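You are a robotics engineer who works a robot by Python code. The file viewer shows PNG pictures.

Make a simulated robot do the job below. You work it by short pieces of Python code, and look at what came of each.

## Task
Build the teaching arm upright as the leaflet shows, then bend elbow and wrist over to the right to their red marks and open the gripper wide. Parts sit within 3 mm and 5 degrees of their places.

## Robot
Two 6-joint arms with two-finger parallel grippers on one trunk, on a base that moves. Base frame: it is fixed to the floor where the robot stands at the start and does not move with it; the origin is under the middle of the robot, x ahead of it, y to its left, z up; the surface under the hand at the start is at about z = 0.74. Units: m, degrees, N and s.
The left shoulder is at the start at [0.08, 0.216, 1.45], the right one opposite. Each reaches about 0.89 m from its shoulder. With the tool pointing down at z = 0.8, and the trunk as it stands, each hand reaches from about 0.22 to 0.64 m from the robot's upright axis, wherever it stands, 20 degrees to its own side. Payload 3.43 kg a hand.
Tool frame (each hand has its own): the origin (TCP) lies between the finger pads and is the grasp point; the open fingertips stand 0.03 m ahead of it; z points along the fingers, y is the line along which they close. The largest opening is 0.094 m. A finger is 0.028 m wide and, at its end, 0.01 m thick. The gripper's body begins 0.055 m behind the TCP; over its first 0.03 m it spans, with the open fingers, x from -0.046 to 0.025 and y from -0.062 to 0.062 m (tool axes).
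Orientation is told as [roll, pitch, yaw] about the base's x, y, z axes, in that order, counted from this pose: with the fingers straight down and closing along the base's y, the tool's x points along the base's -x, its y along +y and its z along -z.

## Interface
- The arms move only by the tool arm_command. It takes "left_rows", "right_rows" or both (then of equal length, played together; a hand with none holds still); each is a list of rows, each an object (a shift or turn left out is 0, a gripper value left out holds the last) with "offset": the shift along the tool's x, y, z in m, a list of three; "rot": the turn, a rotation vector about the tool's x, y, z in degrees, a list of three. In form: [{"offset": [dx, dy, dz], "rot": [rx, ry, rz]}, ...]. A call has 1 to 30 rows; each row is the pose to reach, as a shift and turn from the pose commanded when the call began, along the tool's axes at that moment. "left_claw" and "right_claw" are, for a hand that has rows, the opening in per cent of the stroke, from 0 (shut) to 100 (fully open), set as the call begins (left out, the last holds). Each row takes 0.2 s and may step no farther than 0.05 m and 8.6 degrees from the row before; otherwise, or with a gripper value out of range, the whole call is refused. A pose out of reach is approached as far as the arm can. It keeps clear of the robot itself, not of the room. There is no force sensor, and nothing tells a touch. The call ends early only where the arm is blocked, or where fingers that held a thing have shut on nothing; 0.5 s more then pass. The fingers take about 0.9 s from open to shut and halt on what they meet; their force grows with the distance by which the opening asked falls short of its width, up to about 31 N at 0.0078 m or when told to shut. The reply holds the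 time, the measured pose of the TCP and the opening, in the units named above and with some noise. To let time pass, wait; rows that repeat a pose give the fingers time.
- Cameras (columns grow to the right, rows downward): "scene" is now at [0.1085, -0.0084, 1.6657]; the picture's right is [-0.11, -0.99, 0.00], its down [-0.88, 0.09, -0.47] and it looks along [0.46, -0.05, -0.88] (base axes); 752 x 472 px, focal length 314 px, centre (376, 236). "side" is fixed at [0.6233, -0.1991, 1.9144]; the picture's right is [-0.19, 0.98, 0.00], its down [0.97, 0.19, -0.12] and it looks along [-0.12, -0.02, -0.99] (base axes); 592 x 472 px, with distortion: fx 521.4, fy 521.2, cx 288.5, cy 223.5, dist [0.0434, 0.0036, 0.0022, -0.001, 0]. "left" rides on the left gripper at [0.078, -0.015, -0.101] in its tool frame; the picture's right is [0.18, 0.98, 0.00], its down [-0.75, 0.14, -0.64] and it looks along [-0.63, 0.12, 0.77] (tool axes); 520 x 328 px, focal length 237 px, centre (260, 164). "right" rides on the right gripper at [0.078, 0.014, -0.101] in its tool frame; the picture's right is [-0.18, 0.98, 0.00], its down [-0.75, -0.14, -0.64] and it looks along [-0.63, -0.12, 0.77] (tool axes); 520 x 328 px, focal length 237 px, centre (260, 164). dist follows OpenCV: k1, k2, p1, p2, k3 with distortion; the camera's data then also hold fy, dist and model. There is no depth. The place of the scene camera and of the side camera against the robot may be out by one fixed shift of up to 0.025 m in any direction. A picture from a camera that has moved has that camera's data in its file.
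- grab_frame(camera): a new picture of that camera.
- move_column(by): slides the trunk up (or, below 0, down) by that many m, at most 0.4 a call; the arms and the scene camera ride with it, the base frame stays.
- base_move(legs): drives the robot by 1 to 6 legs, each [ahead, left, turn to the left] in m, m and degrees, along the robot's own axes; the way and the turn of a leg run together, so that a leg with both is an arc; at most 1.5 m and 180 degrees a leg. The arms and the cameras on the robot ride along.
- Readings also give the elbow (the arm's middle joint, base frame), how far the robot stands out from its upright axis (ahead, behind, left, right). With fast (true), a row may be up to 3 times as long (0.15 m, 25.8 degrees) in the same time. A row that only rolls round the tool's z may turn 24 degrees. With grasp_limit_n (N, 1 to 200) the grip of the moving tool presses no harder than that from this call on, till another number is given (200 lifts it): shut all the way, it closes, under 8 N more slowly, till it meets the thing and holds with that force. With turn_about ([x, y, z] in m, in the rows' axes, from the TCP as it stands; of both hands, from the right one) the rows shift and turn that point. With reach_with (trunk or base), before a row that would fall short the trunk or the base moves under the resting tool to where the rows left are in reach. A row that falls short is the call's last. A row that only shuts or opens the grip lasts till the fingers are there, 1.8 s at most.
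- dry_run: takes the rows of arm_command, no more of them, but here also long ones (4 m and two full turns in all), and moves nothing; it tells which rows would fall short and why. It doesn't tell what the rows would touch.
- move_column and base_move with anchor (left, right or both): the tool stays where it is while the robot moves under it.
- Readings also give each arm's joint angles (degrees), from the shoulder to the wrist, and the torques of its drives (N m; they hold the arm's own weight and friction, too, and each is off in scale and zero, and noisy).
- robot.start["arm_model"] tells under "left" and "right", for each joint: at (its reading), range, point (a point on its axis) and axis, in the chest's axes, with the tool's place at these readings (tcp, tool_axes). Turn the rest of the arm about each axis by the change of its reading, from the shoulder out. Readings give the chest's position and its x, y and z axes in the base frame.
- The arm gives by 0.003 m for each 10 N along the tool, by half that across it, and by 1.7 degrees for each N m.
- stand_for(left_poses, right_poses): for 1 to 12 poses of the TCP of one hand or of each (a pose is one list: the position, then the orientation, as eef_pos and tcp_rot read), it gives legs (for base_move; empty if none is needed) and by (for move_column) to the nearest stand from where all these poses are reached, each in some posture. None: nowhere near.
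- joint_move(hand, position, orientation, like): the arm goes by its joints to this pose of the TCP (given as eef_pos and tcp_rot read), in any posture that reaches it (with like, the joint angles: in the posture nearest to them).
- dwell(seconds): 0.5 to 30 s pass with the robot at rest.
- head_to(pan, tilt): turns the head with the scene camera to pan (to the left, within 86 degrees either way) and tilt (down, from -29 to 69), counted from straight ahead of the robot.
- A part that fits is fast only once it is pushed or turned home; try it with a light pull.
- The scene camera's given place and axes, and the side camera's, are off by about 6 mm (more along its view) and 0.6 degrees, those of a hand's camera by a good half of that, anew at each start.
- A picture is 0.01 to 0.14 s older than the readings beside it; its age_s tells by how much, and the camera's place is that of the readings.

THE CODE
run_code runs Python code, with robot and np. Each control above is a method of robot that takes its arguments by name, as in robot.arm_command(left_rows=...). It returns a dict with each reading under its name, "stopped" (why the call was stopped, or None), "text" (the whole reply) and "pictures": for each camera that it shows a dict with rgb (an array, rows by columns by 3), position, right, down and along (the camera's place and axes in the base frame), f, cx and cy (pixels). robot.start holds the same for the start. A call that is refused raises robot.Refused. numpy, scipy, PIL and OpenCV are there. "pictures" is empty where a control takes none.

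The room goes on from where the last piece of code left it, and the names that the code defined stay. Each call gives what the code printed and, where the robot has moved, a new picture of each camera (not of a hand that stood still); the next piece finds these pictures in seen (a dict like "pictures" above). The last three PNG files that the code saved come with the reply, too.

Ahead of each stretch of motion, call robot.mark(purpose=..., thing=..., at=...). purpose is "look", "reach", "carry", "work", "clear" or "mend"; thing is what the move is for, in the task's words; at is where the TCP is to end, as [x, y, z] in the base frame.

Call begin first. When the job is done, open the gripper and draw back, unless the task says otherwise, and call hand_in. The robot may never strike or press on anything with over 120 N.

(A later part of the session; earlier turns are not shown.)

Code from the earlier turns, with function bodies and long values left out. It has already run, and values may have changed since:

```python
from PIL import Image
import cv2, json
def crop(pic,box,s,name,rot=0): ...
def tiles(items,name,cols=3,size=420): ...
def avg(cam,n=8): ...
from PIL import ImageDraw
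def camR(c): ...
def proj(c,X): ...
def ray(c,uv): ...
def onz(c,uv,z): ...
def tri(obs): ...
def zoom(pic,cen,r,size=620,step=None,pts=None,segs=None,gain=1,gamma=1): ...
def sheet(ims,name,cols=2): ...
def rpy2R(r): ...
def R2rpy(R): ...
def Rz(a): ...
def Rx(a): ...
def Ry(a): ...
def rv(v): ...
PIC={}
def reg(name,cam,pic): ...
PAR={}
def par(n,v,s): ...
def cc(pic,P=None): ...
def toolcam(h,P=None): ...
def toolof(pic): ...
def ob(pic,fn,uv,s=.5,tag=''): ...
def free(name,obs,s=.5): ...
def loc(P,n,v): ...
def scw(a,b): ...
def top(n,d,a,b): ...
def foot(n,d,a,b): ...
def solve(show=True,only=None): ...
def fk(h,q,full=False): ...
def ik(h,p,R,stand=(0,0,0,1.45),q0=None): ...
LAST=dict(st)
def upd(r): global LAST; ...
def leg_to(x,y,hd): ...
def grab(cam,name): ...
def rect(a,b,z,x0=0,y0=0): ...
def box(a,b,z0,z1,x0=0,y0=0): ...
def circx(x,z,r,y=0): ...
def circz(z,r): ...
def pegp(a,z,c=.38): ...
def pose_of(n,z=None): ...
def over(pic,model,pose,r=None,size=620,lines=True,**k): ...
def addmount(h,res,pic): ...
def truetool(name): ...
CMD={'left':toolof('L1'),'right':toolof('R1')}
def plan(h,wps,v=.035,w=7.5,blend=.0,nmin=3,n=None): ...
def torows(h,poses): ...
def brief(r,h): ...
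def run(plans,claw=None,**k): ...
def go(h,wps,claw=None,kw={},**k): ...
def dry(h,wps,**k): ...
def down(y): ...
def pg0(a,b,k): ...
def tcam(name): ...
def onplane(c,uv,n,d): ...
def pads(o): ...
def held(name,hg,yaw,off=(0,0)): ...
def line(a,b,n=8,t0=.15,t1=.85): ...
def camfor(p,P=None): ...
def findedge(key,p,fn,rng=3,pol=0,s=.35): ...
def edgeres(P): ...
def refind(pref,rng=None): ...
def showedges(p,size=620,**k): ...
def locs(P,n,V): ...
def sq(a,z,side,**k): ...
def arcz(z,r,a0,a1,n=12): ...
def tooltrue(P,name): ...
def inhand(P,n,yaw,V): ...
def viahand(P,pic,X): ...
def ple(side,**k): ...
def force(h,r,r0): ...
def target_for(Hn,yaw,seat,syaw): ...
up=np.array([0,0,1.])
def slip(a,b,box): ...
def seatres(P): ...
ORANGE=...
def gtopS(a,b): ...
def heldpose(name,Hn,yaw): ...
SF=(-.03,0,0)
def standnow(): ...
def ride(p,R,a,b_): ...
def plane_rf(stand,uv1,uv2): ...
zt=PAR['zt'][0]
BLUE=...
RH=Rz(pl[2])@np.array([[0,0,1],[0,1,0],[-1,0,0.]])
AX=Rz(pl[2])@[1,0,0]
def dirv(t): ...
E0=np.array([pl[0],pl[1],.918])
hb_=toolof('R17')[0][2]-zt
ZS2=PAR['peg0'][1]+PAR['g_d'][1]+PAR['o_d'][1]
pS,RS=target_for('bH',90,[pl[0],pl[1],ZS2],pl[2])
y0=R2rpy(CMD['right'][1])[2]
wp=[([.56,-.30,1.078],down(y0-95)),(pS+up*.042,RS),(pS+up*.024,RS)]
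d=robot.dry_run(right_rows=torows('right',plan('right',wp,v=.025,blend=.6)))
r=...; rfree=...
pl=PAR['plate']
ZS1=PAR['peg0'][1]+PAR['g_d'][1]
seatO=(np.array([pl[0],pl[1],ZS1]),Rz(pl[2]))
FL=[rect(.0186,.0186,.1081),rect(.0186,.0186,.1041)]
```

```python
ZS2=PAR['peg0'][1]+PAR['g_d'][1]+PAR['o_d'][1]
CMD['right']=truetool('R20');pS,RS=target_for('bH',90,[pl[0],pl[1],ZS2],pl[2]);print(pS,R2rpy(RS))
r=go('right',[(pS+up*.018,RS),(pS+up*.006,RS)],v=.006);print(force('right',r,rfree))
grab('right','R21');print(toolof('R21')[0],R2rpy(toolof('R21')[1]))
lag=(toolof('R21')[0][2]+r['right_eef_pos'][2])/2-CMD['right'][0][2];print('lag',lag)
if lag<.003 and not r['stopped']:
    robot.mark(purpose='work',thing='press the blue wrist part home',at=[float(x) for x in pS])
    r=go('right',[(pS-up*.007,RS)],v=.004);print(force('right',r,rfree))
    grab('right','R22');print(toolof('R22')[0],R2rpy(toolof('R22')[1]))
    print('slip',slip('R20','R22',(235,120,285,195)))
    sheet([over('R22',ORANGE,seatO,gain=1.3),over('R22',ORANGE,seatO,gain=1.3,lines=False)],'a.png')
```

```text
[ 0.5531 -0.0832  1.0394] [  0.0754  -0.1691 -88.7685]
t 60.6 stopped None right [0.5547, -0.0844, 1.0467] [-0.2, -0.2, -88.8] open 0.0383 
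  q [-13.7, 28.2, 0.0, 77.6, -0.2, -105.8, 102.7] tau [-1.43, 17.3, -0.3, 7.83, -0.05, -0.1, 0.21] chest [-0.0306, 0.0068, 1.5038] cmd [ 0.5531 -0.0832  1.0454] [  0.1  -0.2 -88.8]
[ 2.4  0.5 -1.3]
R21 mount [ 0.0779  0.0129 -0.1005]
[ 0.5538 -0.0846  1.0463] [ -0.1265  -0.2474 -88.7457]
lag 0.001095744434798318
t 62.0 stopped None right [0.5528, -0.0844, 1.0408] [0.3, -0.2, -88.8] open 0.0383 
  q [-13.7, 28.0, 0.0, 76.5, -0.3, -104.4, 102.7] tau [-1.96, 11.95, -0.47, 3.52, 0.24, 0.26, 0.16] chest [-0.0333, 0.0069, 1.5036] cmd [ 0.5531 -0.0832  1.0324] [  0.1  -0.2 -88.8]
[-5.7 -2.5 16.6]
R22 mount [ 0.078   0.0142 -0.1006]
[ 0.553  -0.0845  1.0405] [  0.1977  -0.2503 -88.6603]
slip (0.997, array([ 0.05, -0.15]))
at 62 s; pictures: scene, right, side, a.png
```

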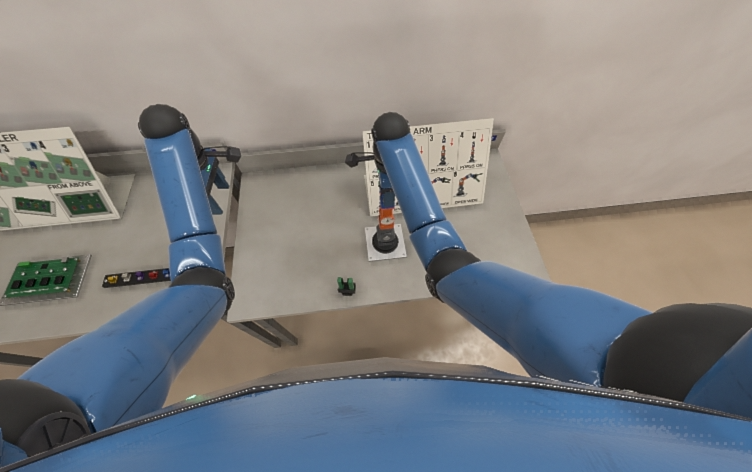

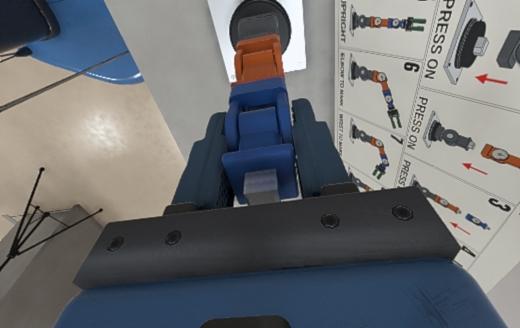

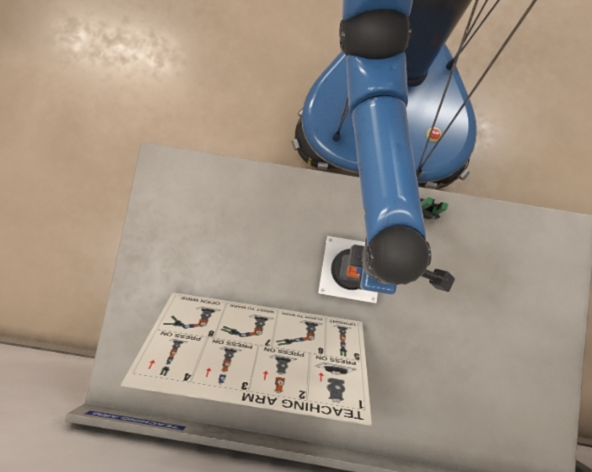

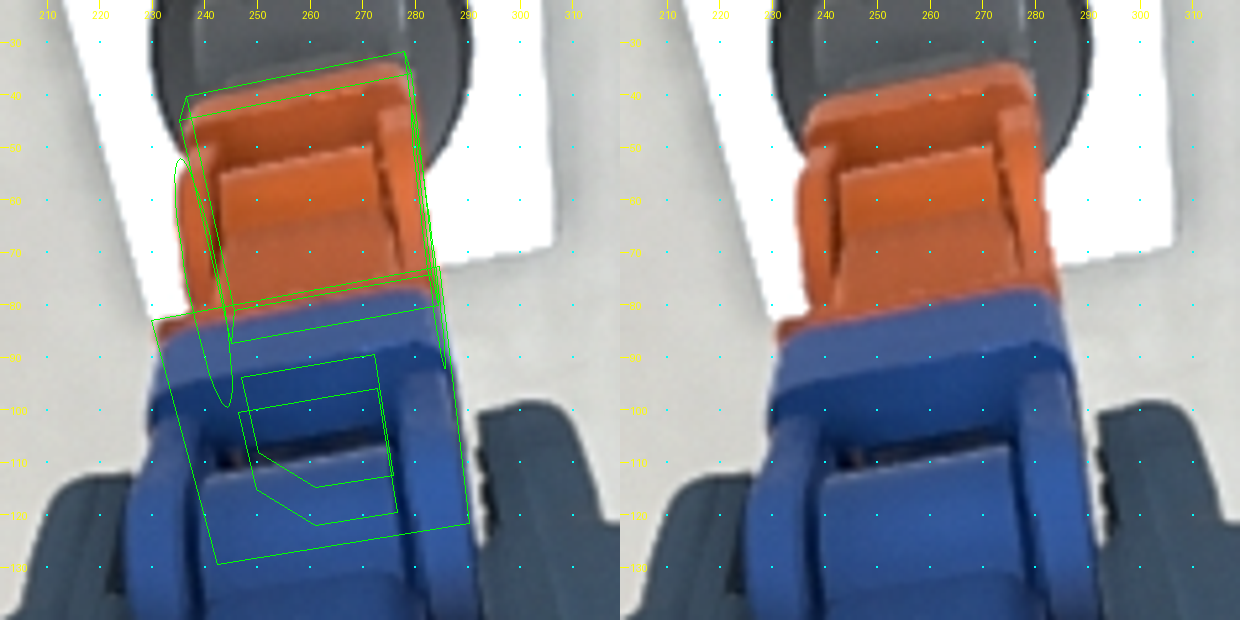

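```python
robot.mark(purpose='work',thing='light pull on the blue wrist part',at=[float(x) for x in pS])
r=go('right',[(pS+up*.004,RS)],v=.006);print(force('right',r,rfree))
grab('right','R23');print(toolof('R23')[0],R2rpy(toolof('R23')[1]))
print('slip',slip('R20','R23',(235,120,285,195)),'orange 22->23',slip('R22','R23',(238,30,282,72)),'leaflet 22->23',slip('R22','R23',(440,10,510,170)),'21->23',slip('R21','R23',(440,10,510,170)))
sheet([zoom(PIC[n],(260,80),40,420,gain=1.3) for n in('R21','R22','R23')],'a.png',3)
grab('scene','sc23')
sheet([zoom(PIC['sc15'],(288,296),20,gain=1.6,gamma=.7),zoom(PIC['sc2'],(337,329),18,gain=1.6,gamma=.7),zoom(PIC['L13'],(358,175),30,gain=2,gamma=.7),zoom(PIC['sc23'],(346,287),16,gain=1.6,gamma=.7)],'b.png')
```

```text
t 63.1 stopped None right [0.553, -0.0848, 1.0408] [0.2, -0.1, -88.8] open 0.0383 
  q [-13.6, 27.6, 0.0, 77.5, -0.2, -104.9, 102.7] tau [-1.07, 23.07, -0.2, 10.73, -0.41, -0.27, 0.22] chest [-0.0304, 0.0067, 1.5044] cmd [ 0.5531 -0.0832  1.0434] [  0.1  -0.2 -88.8]
[-2.7 -0.  -8. ]
R23 mount [ 0.0777  0.0138 -0.1008]
[ 0.5528 -0.0853  1.0407] [  0.0997  -0.1874 -88.6687]
slip (0.997, array([ 0.07, -0.15])) orange 22->23 (0.979, array([-0.13, -0.09])) leaflet 22->23 (0.998, array([0.43, 0.07])) 21->23 (0.978, array([3.41, 2.24]))
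at 63 s; pictures: scene, side, a.png, b.png
```

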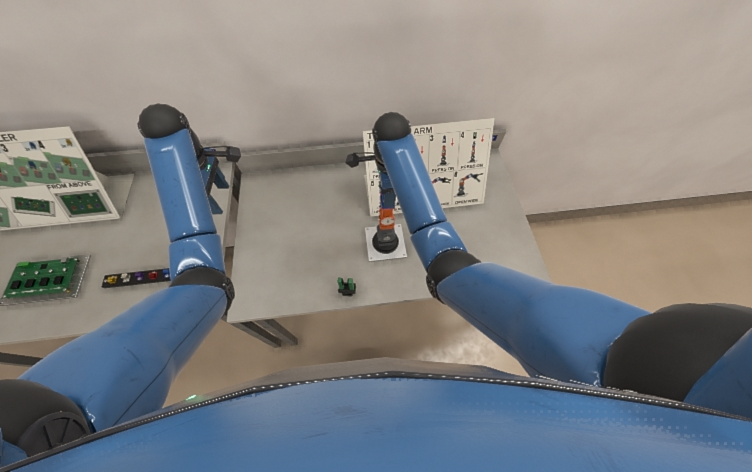

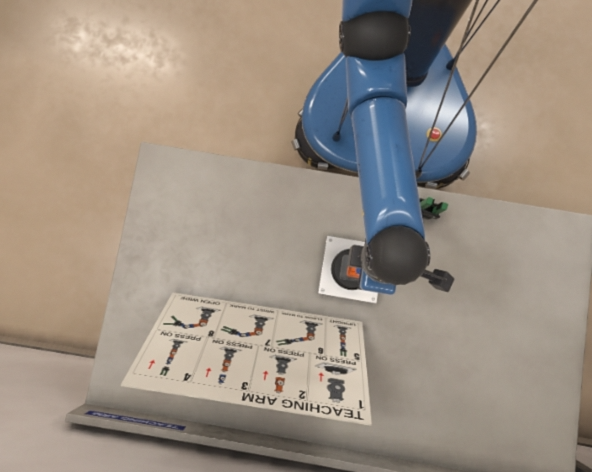

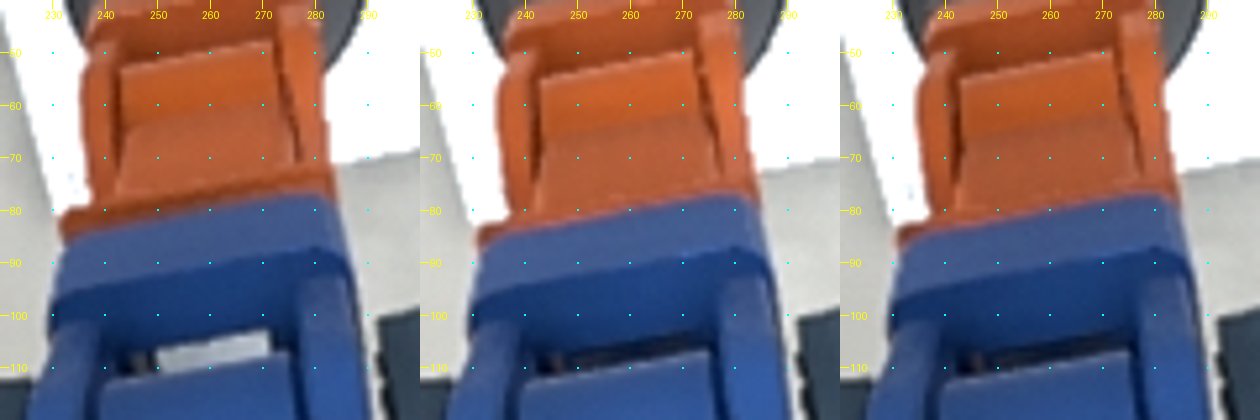

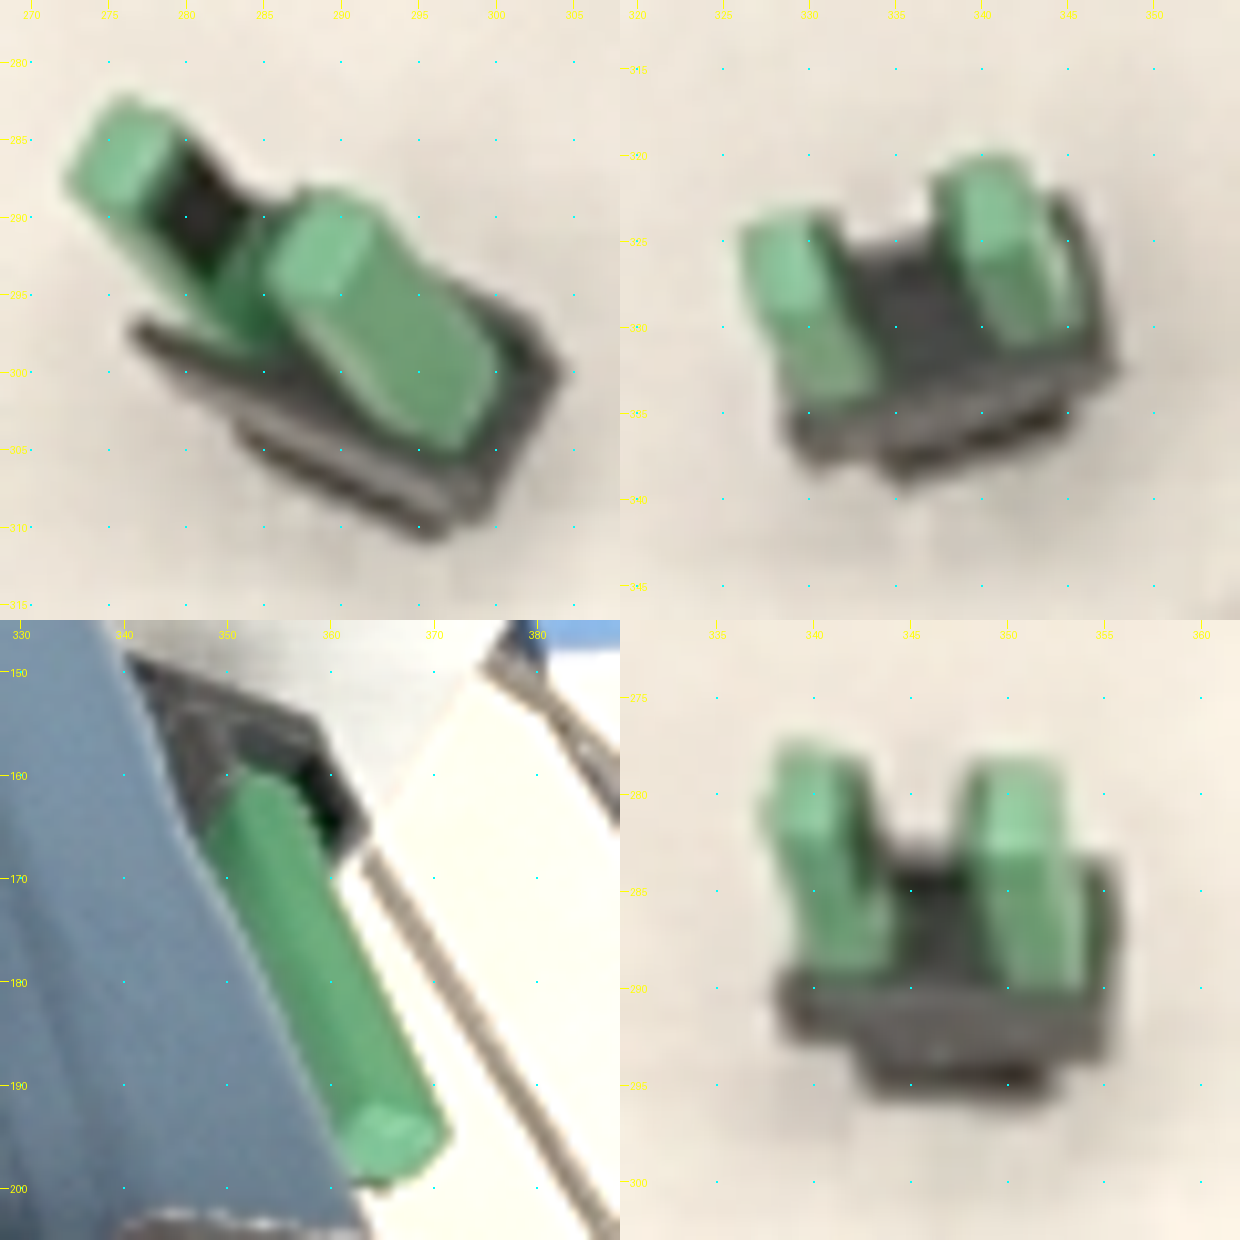

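```python
def camat(h,p,R):
    t=toolcam(h);Rc=R@camR(t);return dict(t,position=p+R@t['position'],right=Rc[:,0],down=Rc[:,1],along=Rc[:,2])
sN=standnow()+(1.504,)
RH=Rz(pl[2])@np.array([[0,0,1],[0,1,0],[-1,0,0.]]);AX=Rz(pl[2])@[1,0,0];EY=Rz(pl[2])@[0,1,0]
pts=np.array([[pl[0]-.02,pl[1],z] for z in(.918,1.021,1.06,1.09)])
for p,y in[((.44,-.25,.958),-6),((.45,-.22,.958),-2),((.46,-.25,.958),0),((.45,-.17,.958),22),((.46,-.16,.958),25),((.45,-.15,.96),18)]:
    R=Rz(y)@RH;print(p,y,ik('right',p,R,sN,q0=[0,-10,0,80,0,25,0]),proj(camat('right',np.array(p),R),pts).round(0).tolist())
gt=(PAR['gtL']+PAR['gtR'])/2;print(gt,PAR['gtL'],PAR['gtR'])
```

```text
(0.44, -0.25, 0.958) -6 (array([  8., -17.,   0.,  78.,  -6.,  30.,   5.]), 0.0) [[535.0, -19.0], [470.0, 127.0], [455.0, 161.0], [446.0, 183.0]]
(0.45, -0.22, 0.958) -2 (array([  3., -16.,   0.,  77.,  -4.,  29.,   3.]), 0.0) [[467.0, -6.0], [425.0, 132.0], [415.0, 165.0], [409.0, 185.0]]
(0.46, -0.25, 0.958) 0 (array([ 13., -14.,   0.,  75., -27.,  32.,  24.]), 0.0) [[522.0, -15.0], [461.0, 130.0], [447.0, 164.0], [438.0, 185.0]]
(0.45, -0.17, 0.958) 22 (array([ 12., -13.,   0.,  74., -55.,  44.,  46.]), 0.0) [[313.0, 17.0], [317.0, 130.0], [318.0, 159.0], [319.0, 178.0]]
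(0.46, -0.16, 0.958) 25 (array([ 11., -11.,   0.,  73., -58.,  45.,  48.]), 0.0) [[301.0, 23.0], [308.0, 138.0], [310.0, 167.0], [312.0, 185.0]]
(0.45, -0.15, 0.96) 18 (array([  3., -15.,   0.,  76., -40.,  35.,  34.]), 0.0) [[299.0, 19.0], [307.0, 136.0], [309.0, 165.0], [311.0, 184.0]]
[0.3926 0.0559 0.8398] [0.3951 0.0721 0.8387] [0.39   0.0396 0.8409]
at 63 s; pictures: none, as the robot has not moved
```

```python
robot.mark(purpose='clear',thing='blue wrist part',at=[.53,-.235,1.06])
r=go('right',[(pS+up*.001,RS)],claw=66,n=2)
if r['right_opening']<.055: r=run({'right':[CMD['right']]})
grab('right','R24');grab('left','L24');CMD['right']=toolof('R24');CMD['left']=toolof('L24')
p0=CMD['right'][0]
wr=[(p0-EY*.04+up*.025,RS),(p0-EY*.08+up*.03,RS),([.53,-.235,1.06],down(-55))]
wl=[([.42,.10,.95],down(81)),([gt[0],gt[1],.895],down(81))]
n=max(len(plan('left',wl,v=.03)),len(plan('right',wr)))
PL={'left':plan('left',wl,blend=1,v=.03,n=n),'right':plan('right',wr,v=.02,blend=.6,n=n)}
d=robot.dry_run(left_rows=torows('left',PL['left']),right_rows=torows('right',PL['right']));print(n,d['text'])
if 'every row is in reach' in d['text']:
    robot.mark(purpose='reach',thing='green gripper part of the teaching arm',at=[float(gt[0]),float(gt[1]),.793])
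    r=run(PL)
    grab('left','L25');print(toolof('L25')[0],R2rpy(toolof('L25')[1]))
    zoom(PIC['L25'],(265,90),65,1000,gain=1.8,gamma=.7).save('a.png')
```

```text
t 64.3 stopped None right [0.5542, -0.0842, 1.0425] [0.1, -0.1, -88.8] open 0.0624 
  q [-13.6, 27.8, 0.0, 77.3, -0.2, -105.0, 102.6] tau [-1.44, 16.53, -0.21, 7.38, -0.02, -0.15, 0.16] chest [-0.0316, 0.0065, 1.5041] cmd [ 0.5531 -0.0832  1.0404] [  0.1  -0.2 -88.8]
R24 mount [ 0.077   0.0122 -0.1   ]
L24 mount [ 0.0758 -0.0156 -0.1005]
15 every row is in reach
t 67.7 stopped None left [0.3927, 0.0544, 0.896] [-0.2, 0.1, 80.8] open 0.0658 
  q [-26.4, 4.6, 0.0, 84.1, 0.0, -88.4, 106.9] tau [-0.12, 9.15, 0.69, 5.16, 0.22, -0.01, -0.13] chest [-0.0315, 0.0063, 1.5041] cmd [0.3926 0.0559 0.895 ] [ 0.  0. 81.]
t 67.7 stopped None right [0.5325, -0.2322, 1.0614] [-0.2, -0.1, -55.1] open 0.0624 
  q [3.2, 22.7, 0.0, 88.9, -0.1, -111.8, 52.3] tau [-1.68, 15.18, -0.3, 7.57, -0.13, -0.09, 0.21] chest [-0.0315, 0.0063, 1.5041] cmd [ 0.53  -0.235  1.06 ] [  0.   0. -55.]
L25 mount [ 0.0772 -0.0147 -0.0997]
[0.3926 0.0554 0.8948] [-0.2407  0.0157 80.8469]
at 68 s; pictures: scene, right, left, side, a.png
```

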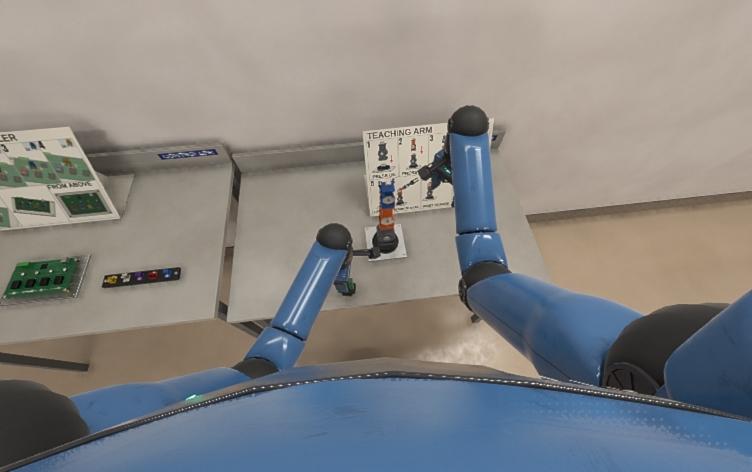

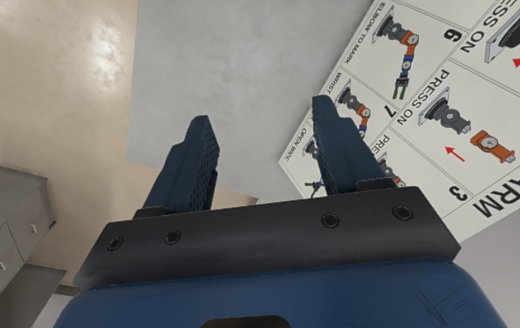

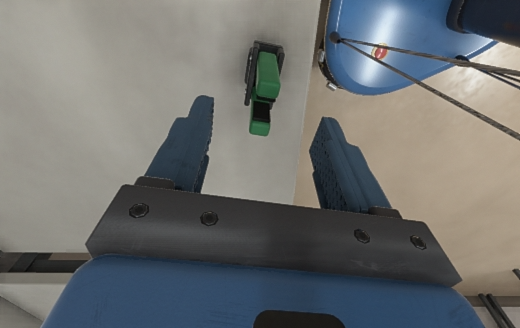

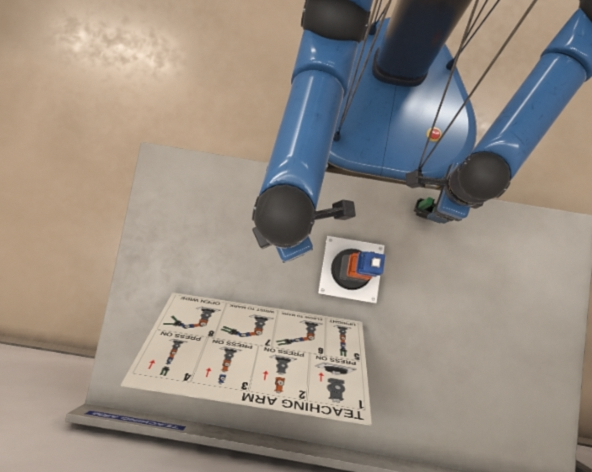

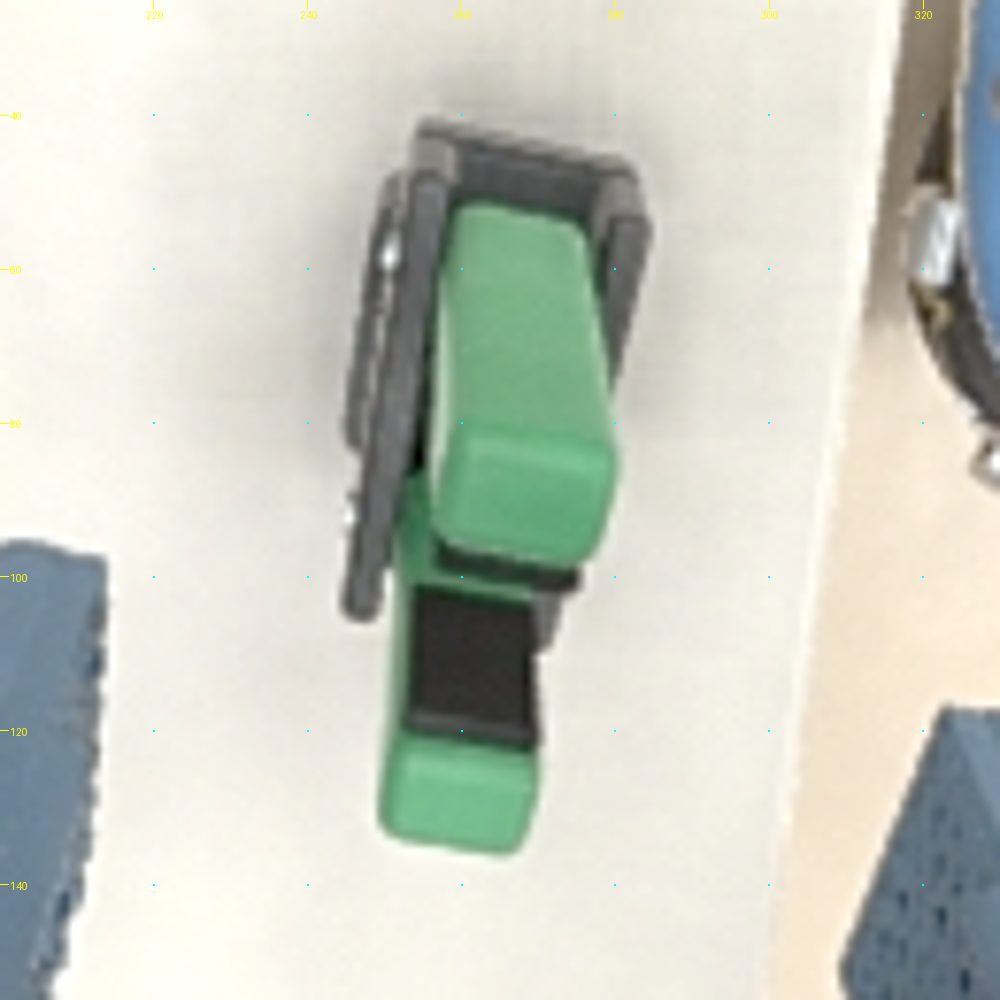

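```python
par('green',[gt[0],gt[1],171],[.05,.05,20]);par('n_d',[.016,.102,.0125,.028,.018,.044],np.array([.005,.01,.005,.01,.002,.01]))
def gtip(P,s): return np.array([0,s*P['n_d'][0],P['n_d'][1]])
def gpalm(P,a,b,k): return np.array([a*P['n_d'][2],b*P['n_d'][3],P['n_d'][4+k]])
def ontab(f,*a): return lambda P:loc(P,'green',f(P,*a)+[0,0,P['zt'][0]])
for p,s,uv in[('L25',1,(268.3,90.8)),('L25',-1,(259.5,130.3)),('sc15',-1,(276,286)),('sc15',1,(288.5,292)),('sc2',-1,(329,326)),('sc2',1,(340.3,322.6)),('L13',1,(365.8,195.8)),('sd0',-1,(444.6,206.2)),('sd0',1,(429.7,200.8))]: ob(p,ontab(gtip,s),uv,.8,'gtip')
for p,a,b_,k,uv in[('L25',-1,1,0,(254.4,40.2)),('L25',1,1,0,(282.6,45.6)),('L25',-1,1,1,(253.5,48.3)),('L25',1,1,1,(285.3,54)),('L25',-1,-1,1,(244.3,105.6)),('L25',1,-1,1,(271.8,110.3)),('sc15',1,-1,1,(275.8,297.6)),('L13',1,1,0,(358.8,154)),('L13',1,1,1,(364.3,165))]: ob(p,ontab(gpalm,a,b_,k),uv,.6,'gpalm')
solve(show=['green','n_d','n_L25'],only=['green','n_d','n_L25','n_sc15','n_sc2'])
d=PAR['n_d']
def greenmodel():
    d=PAR['n_d'];return box(.016,.016,0,d[4])+box(d[2],d[3],d[4],d[5])+box(.008,.005,d[5],d[1],0,d[0])+box(.008,.005,d[5],d[1],0,-d[0])
GREEN=greenmodel()
sheet([over(n,GREEN,pose_of('green'),gain=1.8,gamma=.7) for n in('L25','sc15','sd0','sc2')],'a.png')
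```

```text
n_L25 [-0.0003 -0.0003 -0.0002 -0.0024  0.0029  0.0004] +- [0.0005 0.0005 0.0007 0.0394 0.0394 0.0399]
green [  0.3933   0.056  170.7896] +- [0.0005 0.0006 0.434 ]
n_d [0.0158 0.1034 0.0135 0.0264 0.0178 0.0453] +- [0.0004 0.001  0.0002 0.0003 0.0012 0.0012]
rms 0.5241720409498851
at 68 s; pictures: a.png
```

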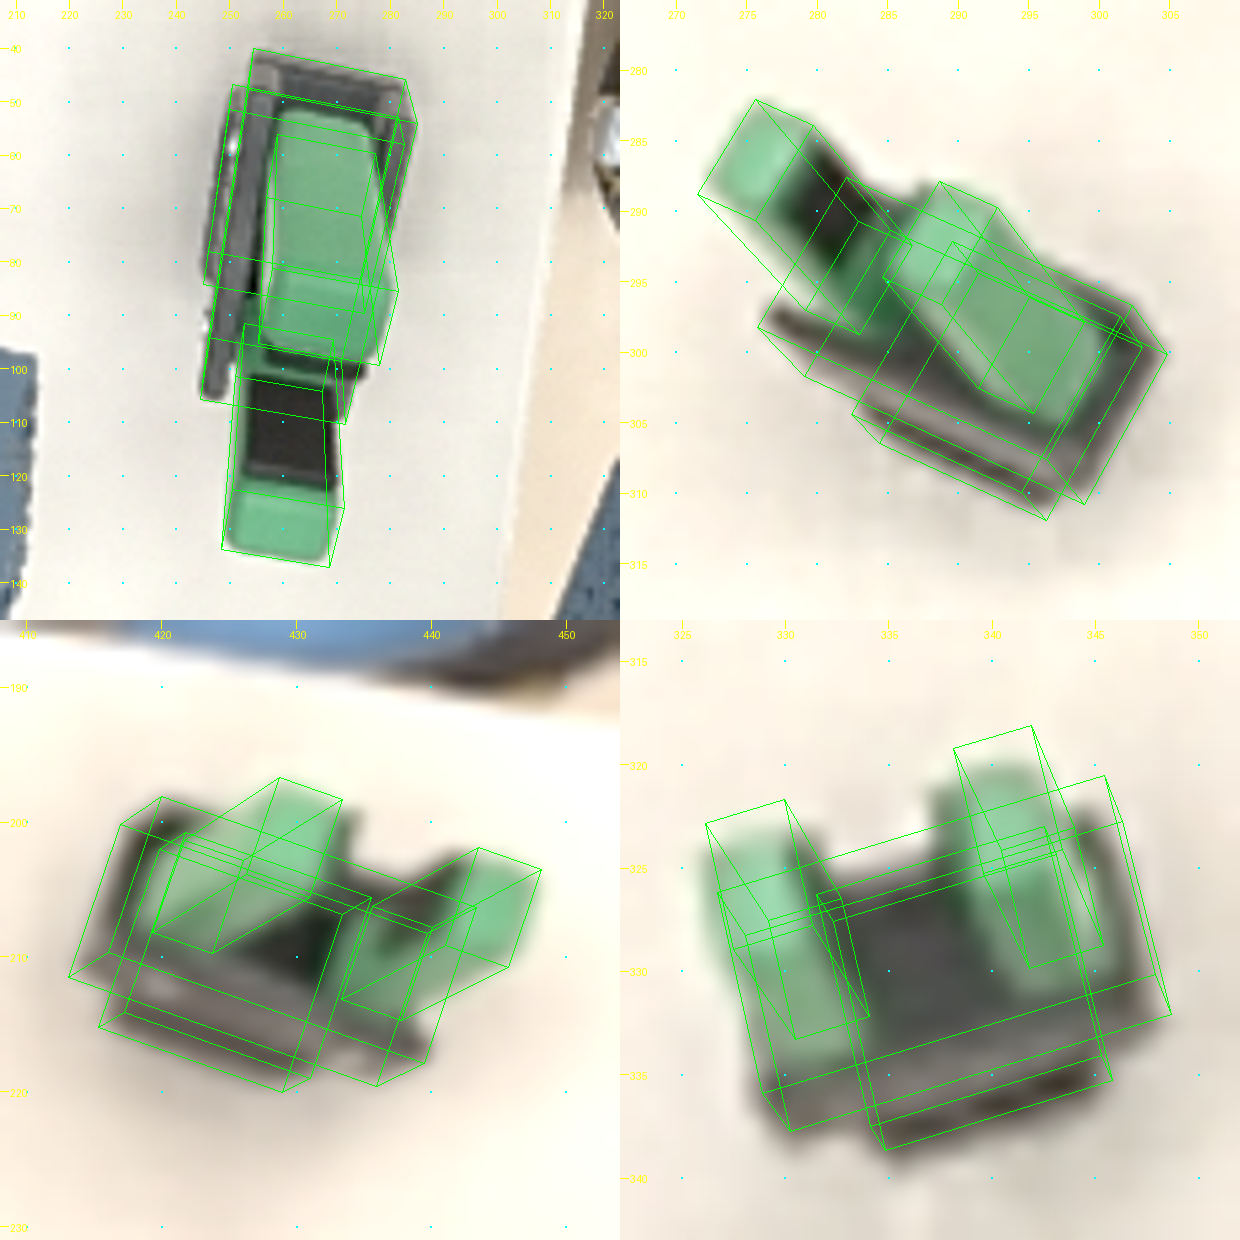

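```python
gn=PAR['green'];CMD['left']=truetool('L25');zt=PAR['zt'][0]
r=go('left',[([gn[0],gn[1],zt+.056],down(gn[2]-90))],claw=52,v=.025)
grab('left','L26')
r=run({'left':[CMD['left']]},{'left':0})
grab('left','L27');print(toolof('L27')[0],R2rpy(toolof('L27')[1]))
pW,RW=np.array([.44,-.21,.953]),Rz(-1.3)@RH
qW,e=ik('right',pW,RW,standnow()+(1.504,),q0=[0,-10,0,80,0,25,0]);print(qW,e)
ori=[0.,-90.,0.];print(np.abs(rpy2R(ori)-RW).max())
robot.mark(purpose='reach',thing='orange forearm of the teaching arm, for bending the elbow',at=[float(x) for x in pW])
try:
    r=upd(robot.joint_move(hand='right',position=[float(x) for x in pW],orientation=ori,like=[float(x) for x in qW]));print(r['text'])
    grab('right','R27');CMD['right']=toolof('R27');print(CMD['right'])
except robot.Refused as ex: print('refused',ex)
sheet([over('L26',GREEN,pose_of('green'),gain=1.8,gamma=.7),over('L27',GREEN,pose_of('green'),gain=1.8,gamma=.7),over('L26',GREEN,pose_of('green'),gain=1.8,gamma=.7,lines=False),over('L27',GREEN,pose_of('green'),gain=1.8,gamma=.7,lines=False)],'a.png')
```

```text
t 69.7 stopped None left [0.3908, 0.0553, 0.7948] [0.1, 0.0, 80.8] open 0.0488 
  q [-26.2, 10.6, 0.0, 57.0, 0.0, -67.7, 106.7] tau [0.09, 10.55, 0.22, 4.75, 0.13, 0.02, -0.12] chest [-0.032, 0.0065, 1.5041] cmd [0.3933 0.056  0.7936] [ 0.   0.  80.8]
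L26 mount [ 0.0758 -0.0157 -0.0991]
t 70.6 stopped None left [0.3907, 0.0553, 0.7943] [0.1, 0.0, 80.8] open 0.0271 
  q [-26.2, 10.5, 0.0, 57.3, 0.0, -67.8, 106.7] tau [0.17, 10.89, 0.27, 4.89, 0.12, 0.03, -0.1] chest [-0.0321, 0.0064, 1.5041] cmd [0.3933 0.056  0.7936] [ 0.   0.  80.8]
L27 mount [ 0.0759 -0.0153 -0.1   ]
[0.3913 0.0572 0.7932] [ 0.0715  0.0632 80.8488]
[  1. -17.   0.  76.  -1.  31.   1.] 0.0
0.0007785739491747238
time_s: 74.8
left_eef_pos: [0.391, 0.0553, 0.7943]
left_tcp_rot: [0.1, 0.0, 80.8]
left_opening: 0.0271
left_joint angles: [-26.2, 10.5, 0.0, 57.3, 0.0, -67.8, 106.8]
left_joint torques: [-0.18, 9.28, 0.19, 4.72, 0.08, -0.06, 0.01]
left_elbow: [0.1383, 0.1771, 1.1518]
right_eef_pos: [0.44, -0.2108, 0.9535]
right_tcp_rot: [-67.8, -89.8, 67.4]
right_opening: 0.0624
right_joint angles: [0.6, -17.0, 0.0, 76.5, -0.3, 30.4, 0.1]
right_joint torques: [-0.87, 2.9, -0.25, 7.0, -0.12, 1.13, 0.22]
right_elbow: [-0.0203, -0.2092, 1.1425]
trunk travel left (down, up): [-0.835, 0.005]
robot x, y, heading: [-0.0275, 0.0065, 0.3]
stands out: [0.5, 0.37, 0.38, 0.36]
chest position: [-0.0319, 0.0064, 1.5041]
chest axes: [[1.0, 0.0055, -0.0001], [-0.0055, 1.0, 0.0001], [0.0001, -0.0001, 1.0]]
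head pan, tilt: [-6.1, 62.1]
R27 mount [ 0.0791  0.0154 -0.1023]
(array([ 0.4387, -0.2089,  0.9525]), array([[-0.0009,  0.0031,  1.    ],
       [-0.0035,  1.    , -0.0031],
       [-1.    , -0.0035, -0.0009]]))
at 75 s; pictures: scene, right, left, side, a.png
```

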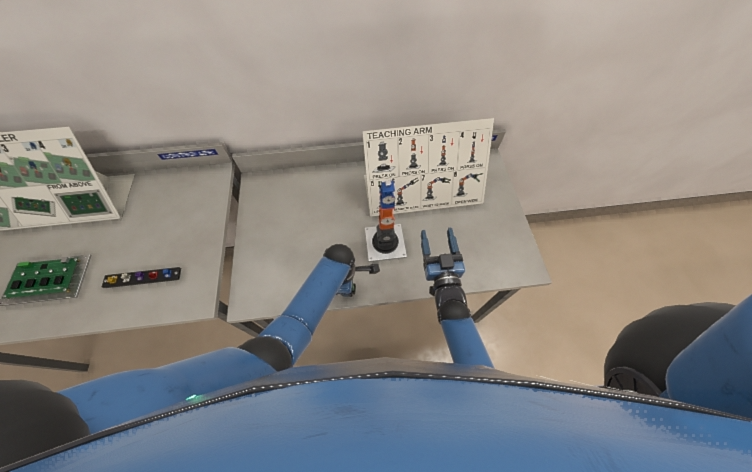

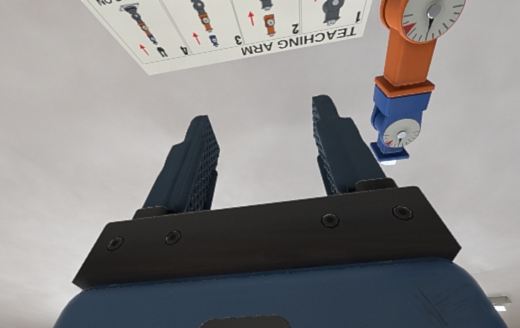

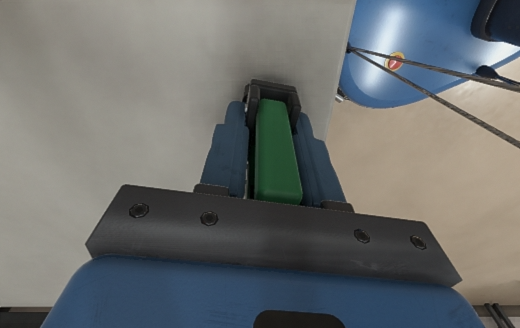

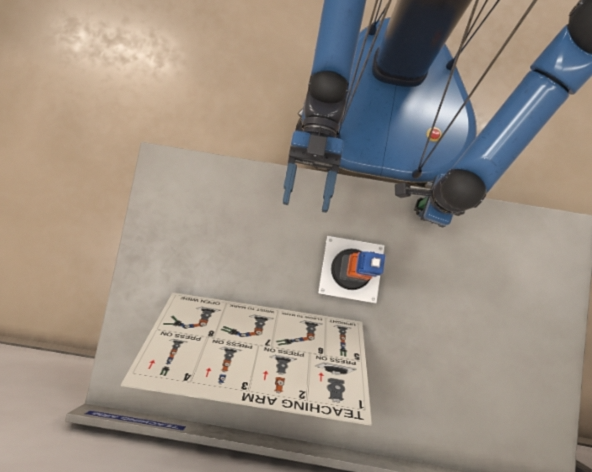

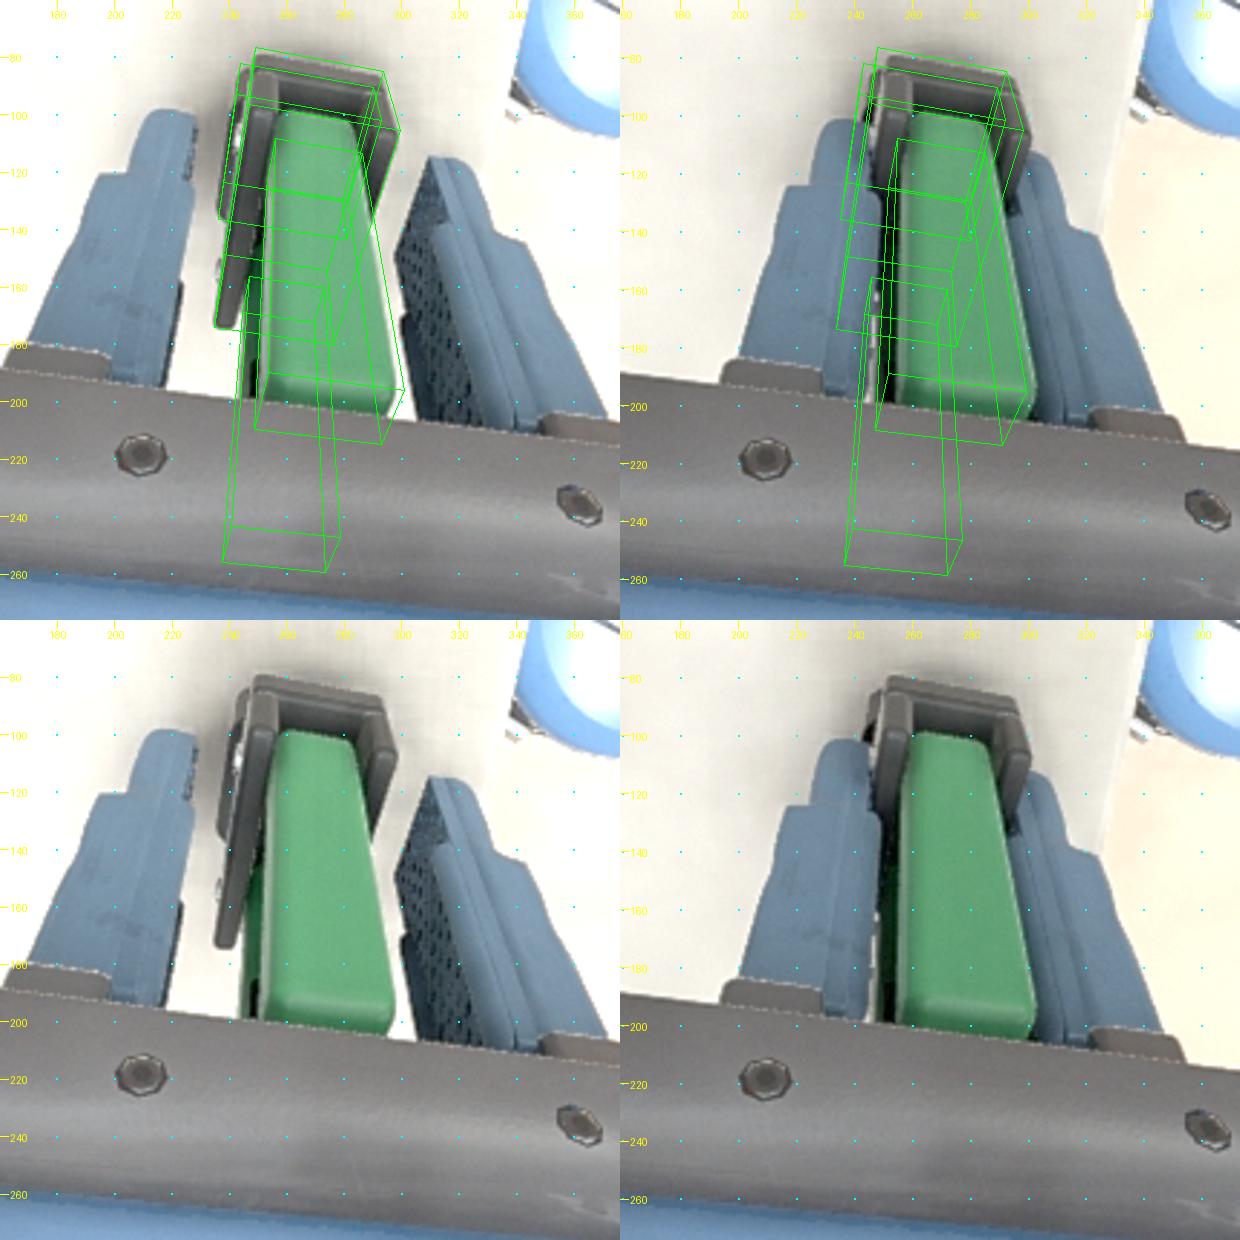

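```python
for p,a,b_,k,uv in[('L26',-1,1,0,(248.8,78.2)),('L26',1,1,0,(292,85.8)),('L26',-1,1,1,(246.4,98)),('L26',1,1,1,(299,106.5)),('L26',-1,-1,1,(234.3,173.3))]: ob(p,ontab(gpalm,a,b_,k),uv,.7,'gpalm')
hn=toolof('L27')[0][2]-zt
par('nH',[0,0,hn,0,0,0],np.array([.0015,.0005,.001,.3,.3,.3]))
for a,b_,k,uv in[(-1,1,0,(251.3,78.6)),(1,1,0,(294.6,86.3)),(-1,1,1,(249.3,98.3)),(1,1,1,(301.7,106.7))]: ob('Tleft',lambda P,a=a,b=b_,k=k:inhand(P,'nH',90,gpalm(P,a,b,k)),uv,.7,'nHpalm')
solve(show=['green','n_d','nH','n_L26'],only=['green','n_d','nH','n_L25','n_L26','n_sc15','n_sc2'])
p,R=truetool('L26');print('part in tool before closing',R.T@(pose_of('green')[0]-p))
def rectify(name,xoff,cy,cz,half,size=620,gain=1,gamma=1,draw=None):
    # view from the front (right = -y); plane at xoff along the stack's x axis
    c=cc(name);pl=PAR['plate'];g=(np.arange(size)+.5)/size*2*half-half
    Y,Z=np.meshgrid(cy-g,cz-g);X=locs(PAR,'plate',np.stack([np.full(Y.size,xoff),Y.ravel(),Z.ravel()],1))
    uv=(proj(c,X)-.5).astype(np.float32).reshape(size,size,2)
    a=cv2.remap(c['rgb'],uv[...,0],uv[...,1],cv2.INTER_CUBIC);im=Image.fromarray((np.clip((a/255*gain)**gamma,0,1)*255).astype(np.uint8))
    d=ImageDraw.Draw(im);T=lambda y,z:((cy-y+half)/2/half*size,(cz-z+half)/2/half*size)
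    stp=.01 if half<.09 else .02
    for y in np.arange(np.ceil((cy-half)/stp),np.floor((cy+half)/stp)+1)*stp:
        d.text((T(y,0)[0]-8,0),'%d'%round(y*1000),fill=(255,255,0))
        for z in np.arange(np.ceil((cz-half)/stp),np.floor((cz+half)/stp)+1)*stp:
            x_,y_=T(y,z);d.rectangle([x_-.5,y_-.5,x_+.5,y_+.5],fill=(0,255,255));d.text((0,y_-5),'%d'%round(z*1000),fill=(255,255,0))
    for sg in (draw or []): d.line([T(*q) for q in sg],fill=(0,255,0))
    return im
ZS1=PAR['peg0'][1]+PAR['g_d'][1];ZS2=ZS1+PAR['o_d'][1];ZS3=ZS2+PAR['b_d'][1];print(ZS1,ZS2,ZS3)
seatB=(np.array([pl[0],pl[1],ZS2]),Rz(pl[2]));grab('side','sd27')
sheet([rectify('R27',-.021,0,.92,.03),rectify('R27',-.019,0,1.025,.03),over('R27',BLUE,seatB,gain=1.3),over('sd27',BLUE[-3:],seatB)],'a.png')
```

```text
green [  0.3933   0.0562 170.7954] +- [0.0004 0.0005 0.3195]
n_d [0.0158 0.1033 0.0135 0.0262 0.0173 0.045 ] +- [0.0004 0.001  0.0002 0.0002 0.001  0.0009]
n_L26 [-0.0003 -0.0005  0.0003 -0.0009  0.0029  0.0009] +- [0.0004 0.0005 0.0006 0.0397 0.0398 0.0399]
nH [ 0.     -0.0002  0.0557  0.0276 -0.0446 -0.1069] +- [0.0006 0.0003 0.0009 0.2713 0.2864 0.2825]
rms 0.5320144482014106
part in tool before closing [ 0.0002 -0.0019  0.0554]
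0.8731667913640841 0.981286253947027 1.0590930384577122
at 75 s; pictures: a.png
```

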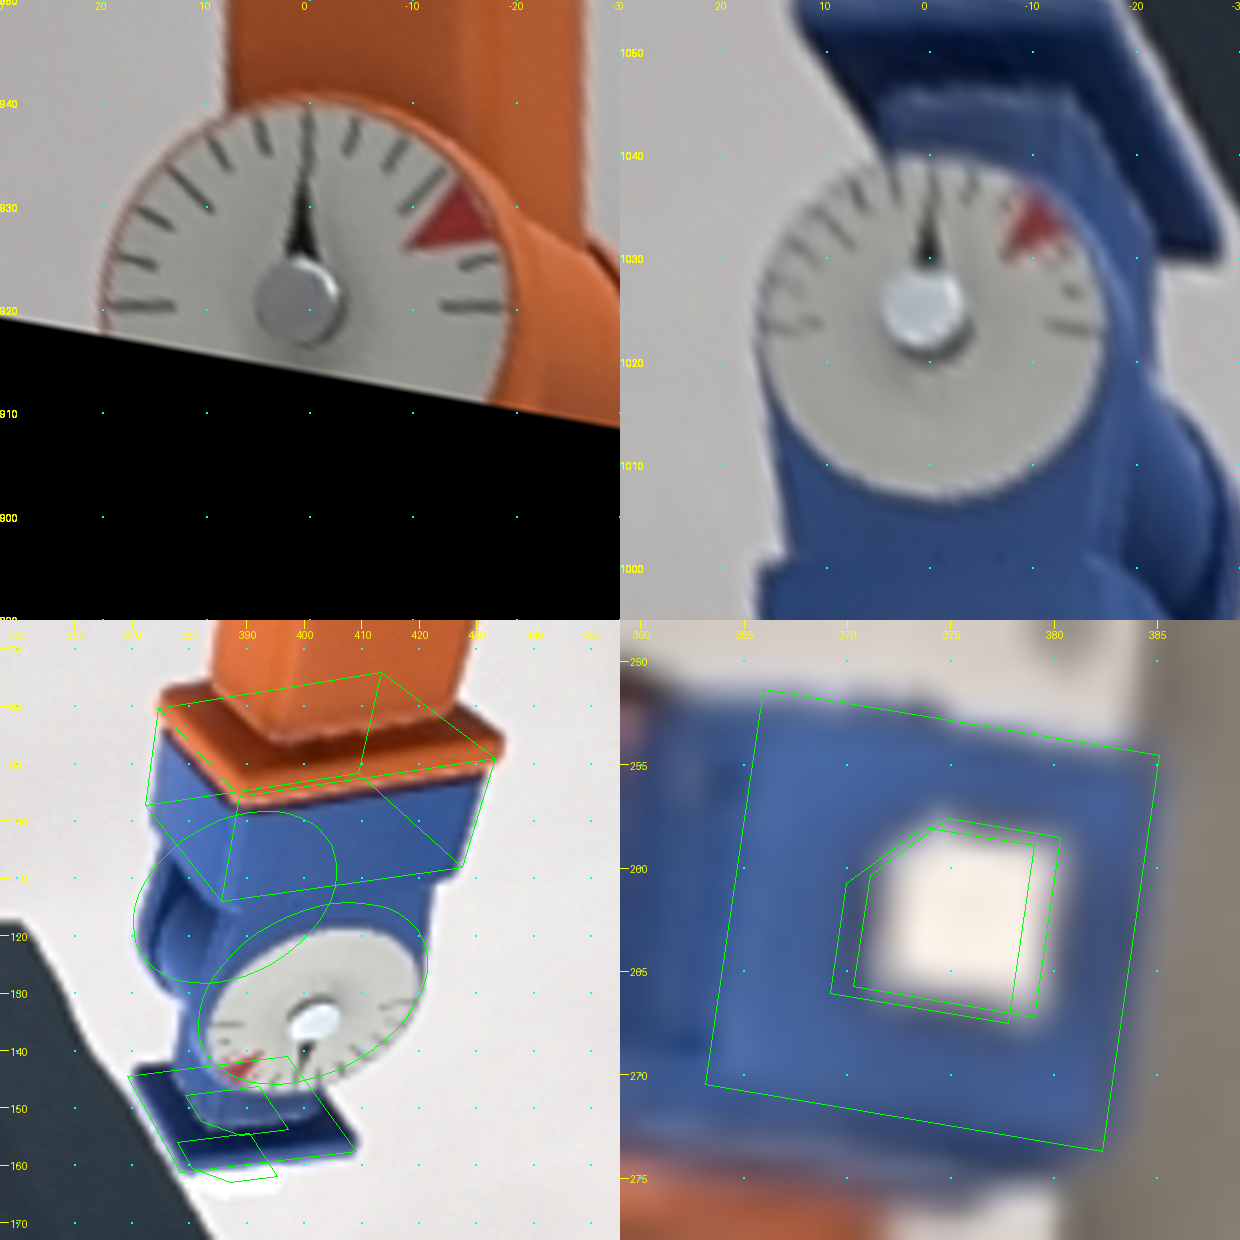

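```python
CMD['left']=toolof('L27');p0=CMD['left'][0];y0=R2rpy(CMD['left'][1])[2]
pS,RS=target_for('nH',90,[pl[0],pl[1],ZS3+.001],pl[2]);print(pS,R2rpy(RS))
wp=[(p0+up*.04,down(y0)),([.595,.04,1.135],down(-50)),(pS+up*.04,RS),(pS+up*.024,RS)]
k=dict(v=.028,blend=.6)
d=robot.dry_run(left_rows=torows('left',plan('left',wp,**k)));print(len(plan('left',wp,**k)),d['text'])
for p,R in plan('left',wp,**k)[-9:]: print(p,np.linalg.norm(p[:2]-pl[:2]).round(3))
if 'every row' in d['text']:
    robot.mark(purpose='carry',thing='green gripper part onto the wrist peg',at=[float(x) for x in pS])
    r=go('left',wp,**k);rfree=dict(LAST)
    grab('left','L28');grab('right','R28');print(toolof('L28')[0],R2rpy(toolof('L28')[1]))
    M=BLUE+[rect(.0647,.0647,PAR['pl_w'][1]-ZS2)]
    sheet([over('L28',M,seatB,gain=1.3),over('L28',M,seatB,gain=1.3,lines=False),over('R28',GREEN[:6],heldpose('L28','nH',90),r=35,gain=1.3),over('R28',GREEN[:6],heldpose('L28','nH',90),r=35,gain=1.5,gamma=.7,lines=False)],'a.png')
```

```text
[ 0.5535 -0.0832  1.1158] [  0.0275   0.0447 -88.8515]
27 every row is in reach
[0.5824 0.0408 1.1165] 0.127
[0.5901 0.0354 1.131 ] 0.124
[0.5874 0.018  1.1384] 0.107
[ 0.5798 -0.005   1.1426] 0.082
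[ 0.5719 -0.0284  1.1466] 0.058
[ 0.564  -0.0518  1.1504] 0.033
[ 0.557  -0.0727  1.151 ] 0.011
[ 0.5542 -0.0811  1.1439] 0.002
[ 0.5535 -0.0832  1.1398] 0.0
t 80.5 stopped None left [0.5551, -0.0865, 1.1394] [-0.2, 0.2, -88.6] open 0.0271 
  q [-31.6, 45.1, 0.0, 64.4, -0.1, -109.7, -57.4] tau [-0.51, 21.15, 0.85, 5.45, 0.15, 0.01, -0.04] chest [-0.0316, 0.0065, 1.5041] cmd [ 0.5535 -0.0832  1.1398] [  0.    0.  -88.9]
L28 mount [ 0.0772 -0.0146 -0.1021]
R28 mount [ 0.0792  0.0159 -0.1022]
[ 0.5557 -0.0872  1.1405] [ -0.0748   0.2231 -88.6748]
at 80 s; pictures: scene, right, left, side, a.png
```

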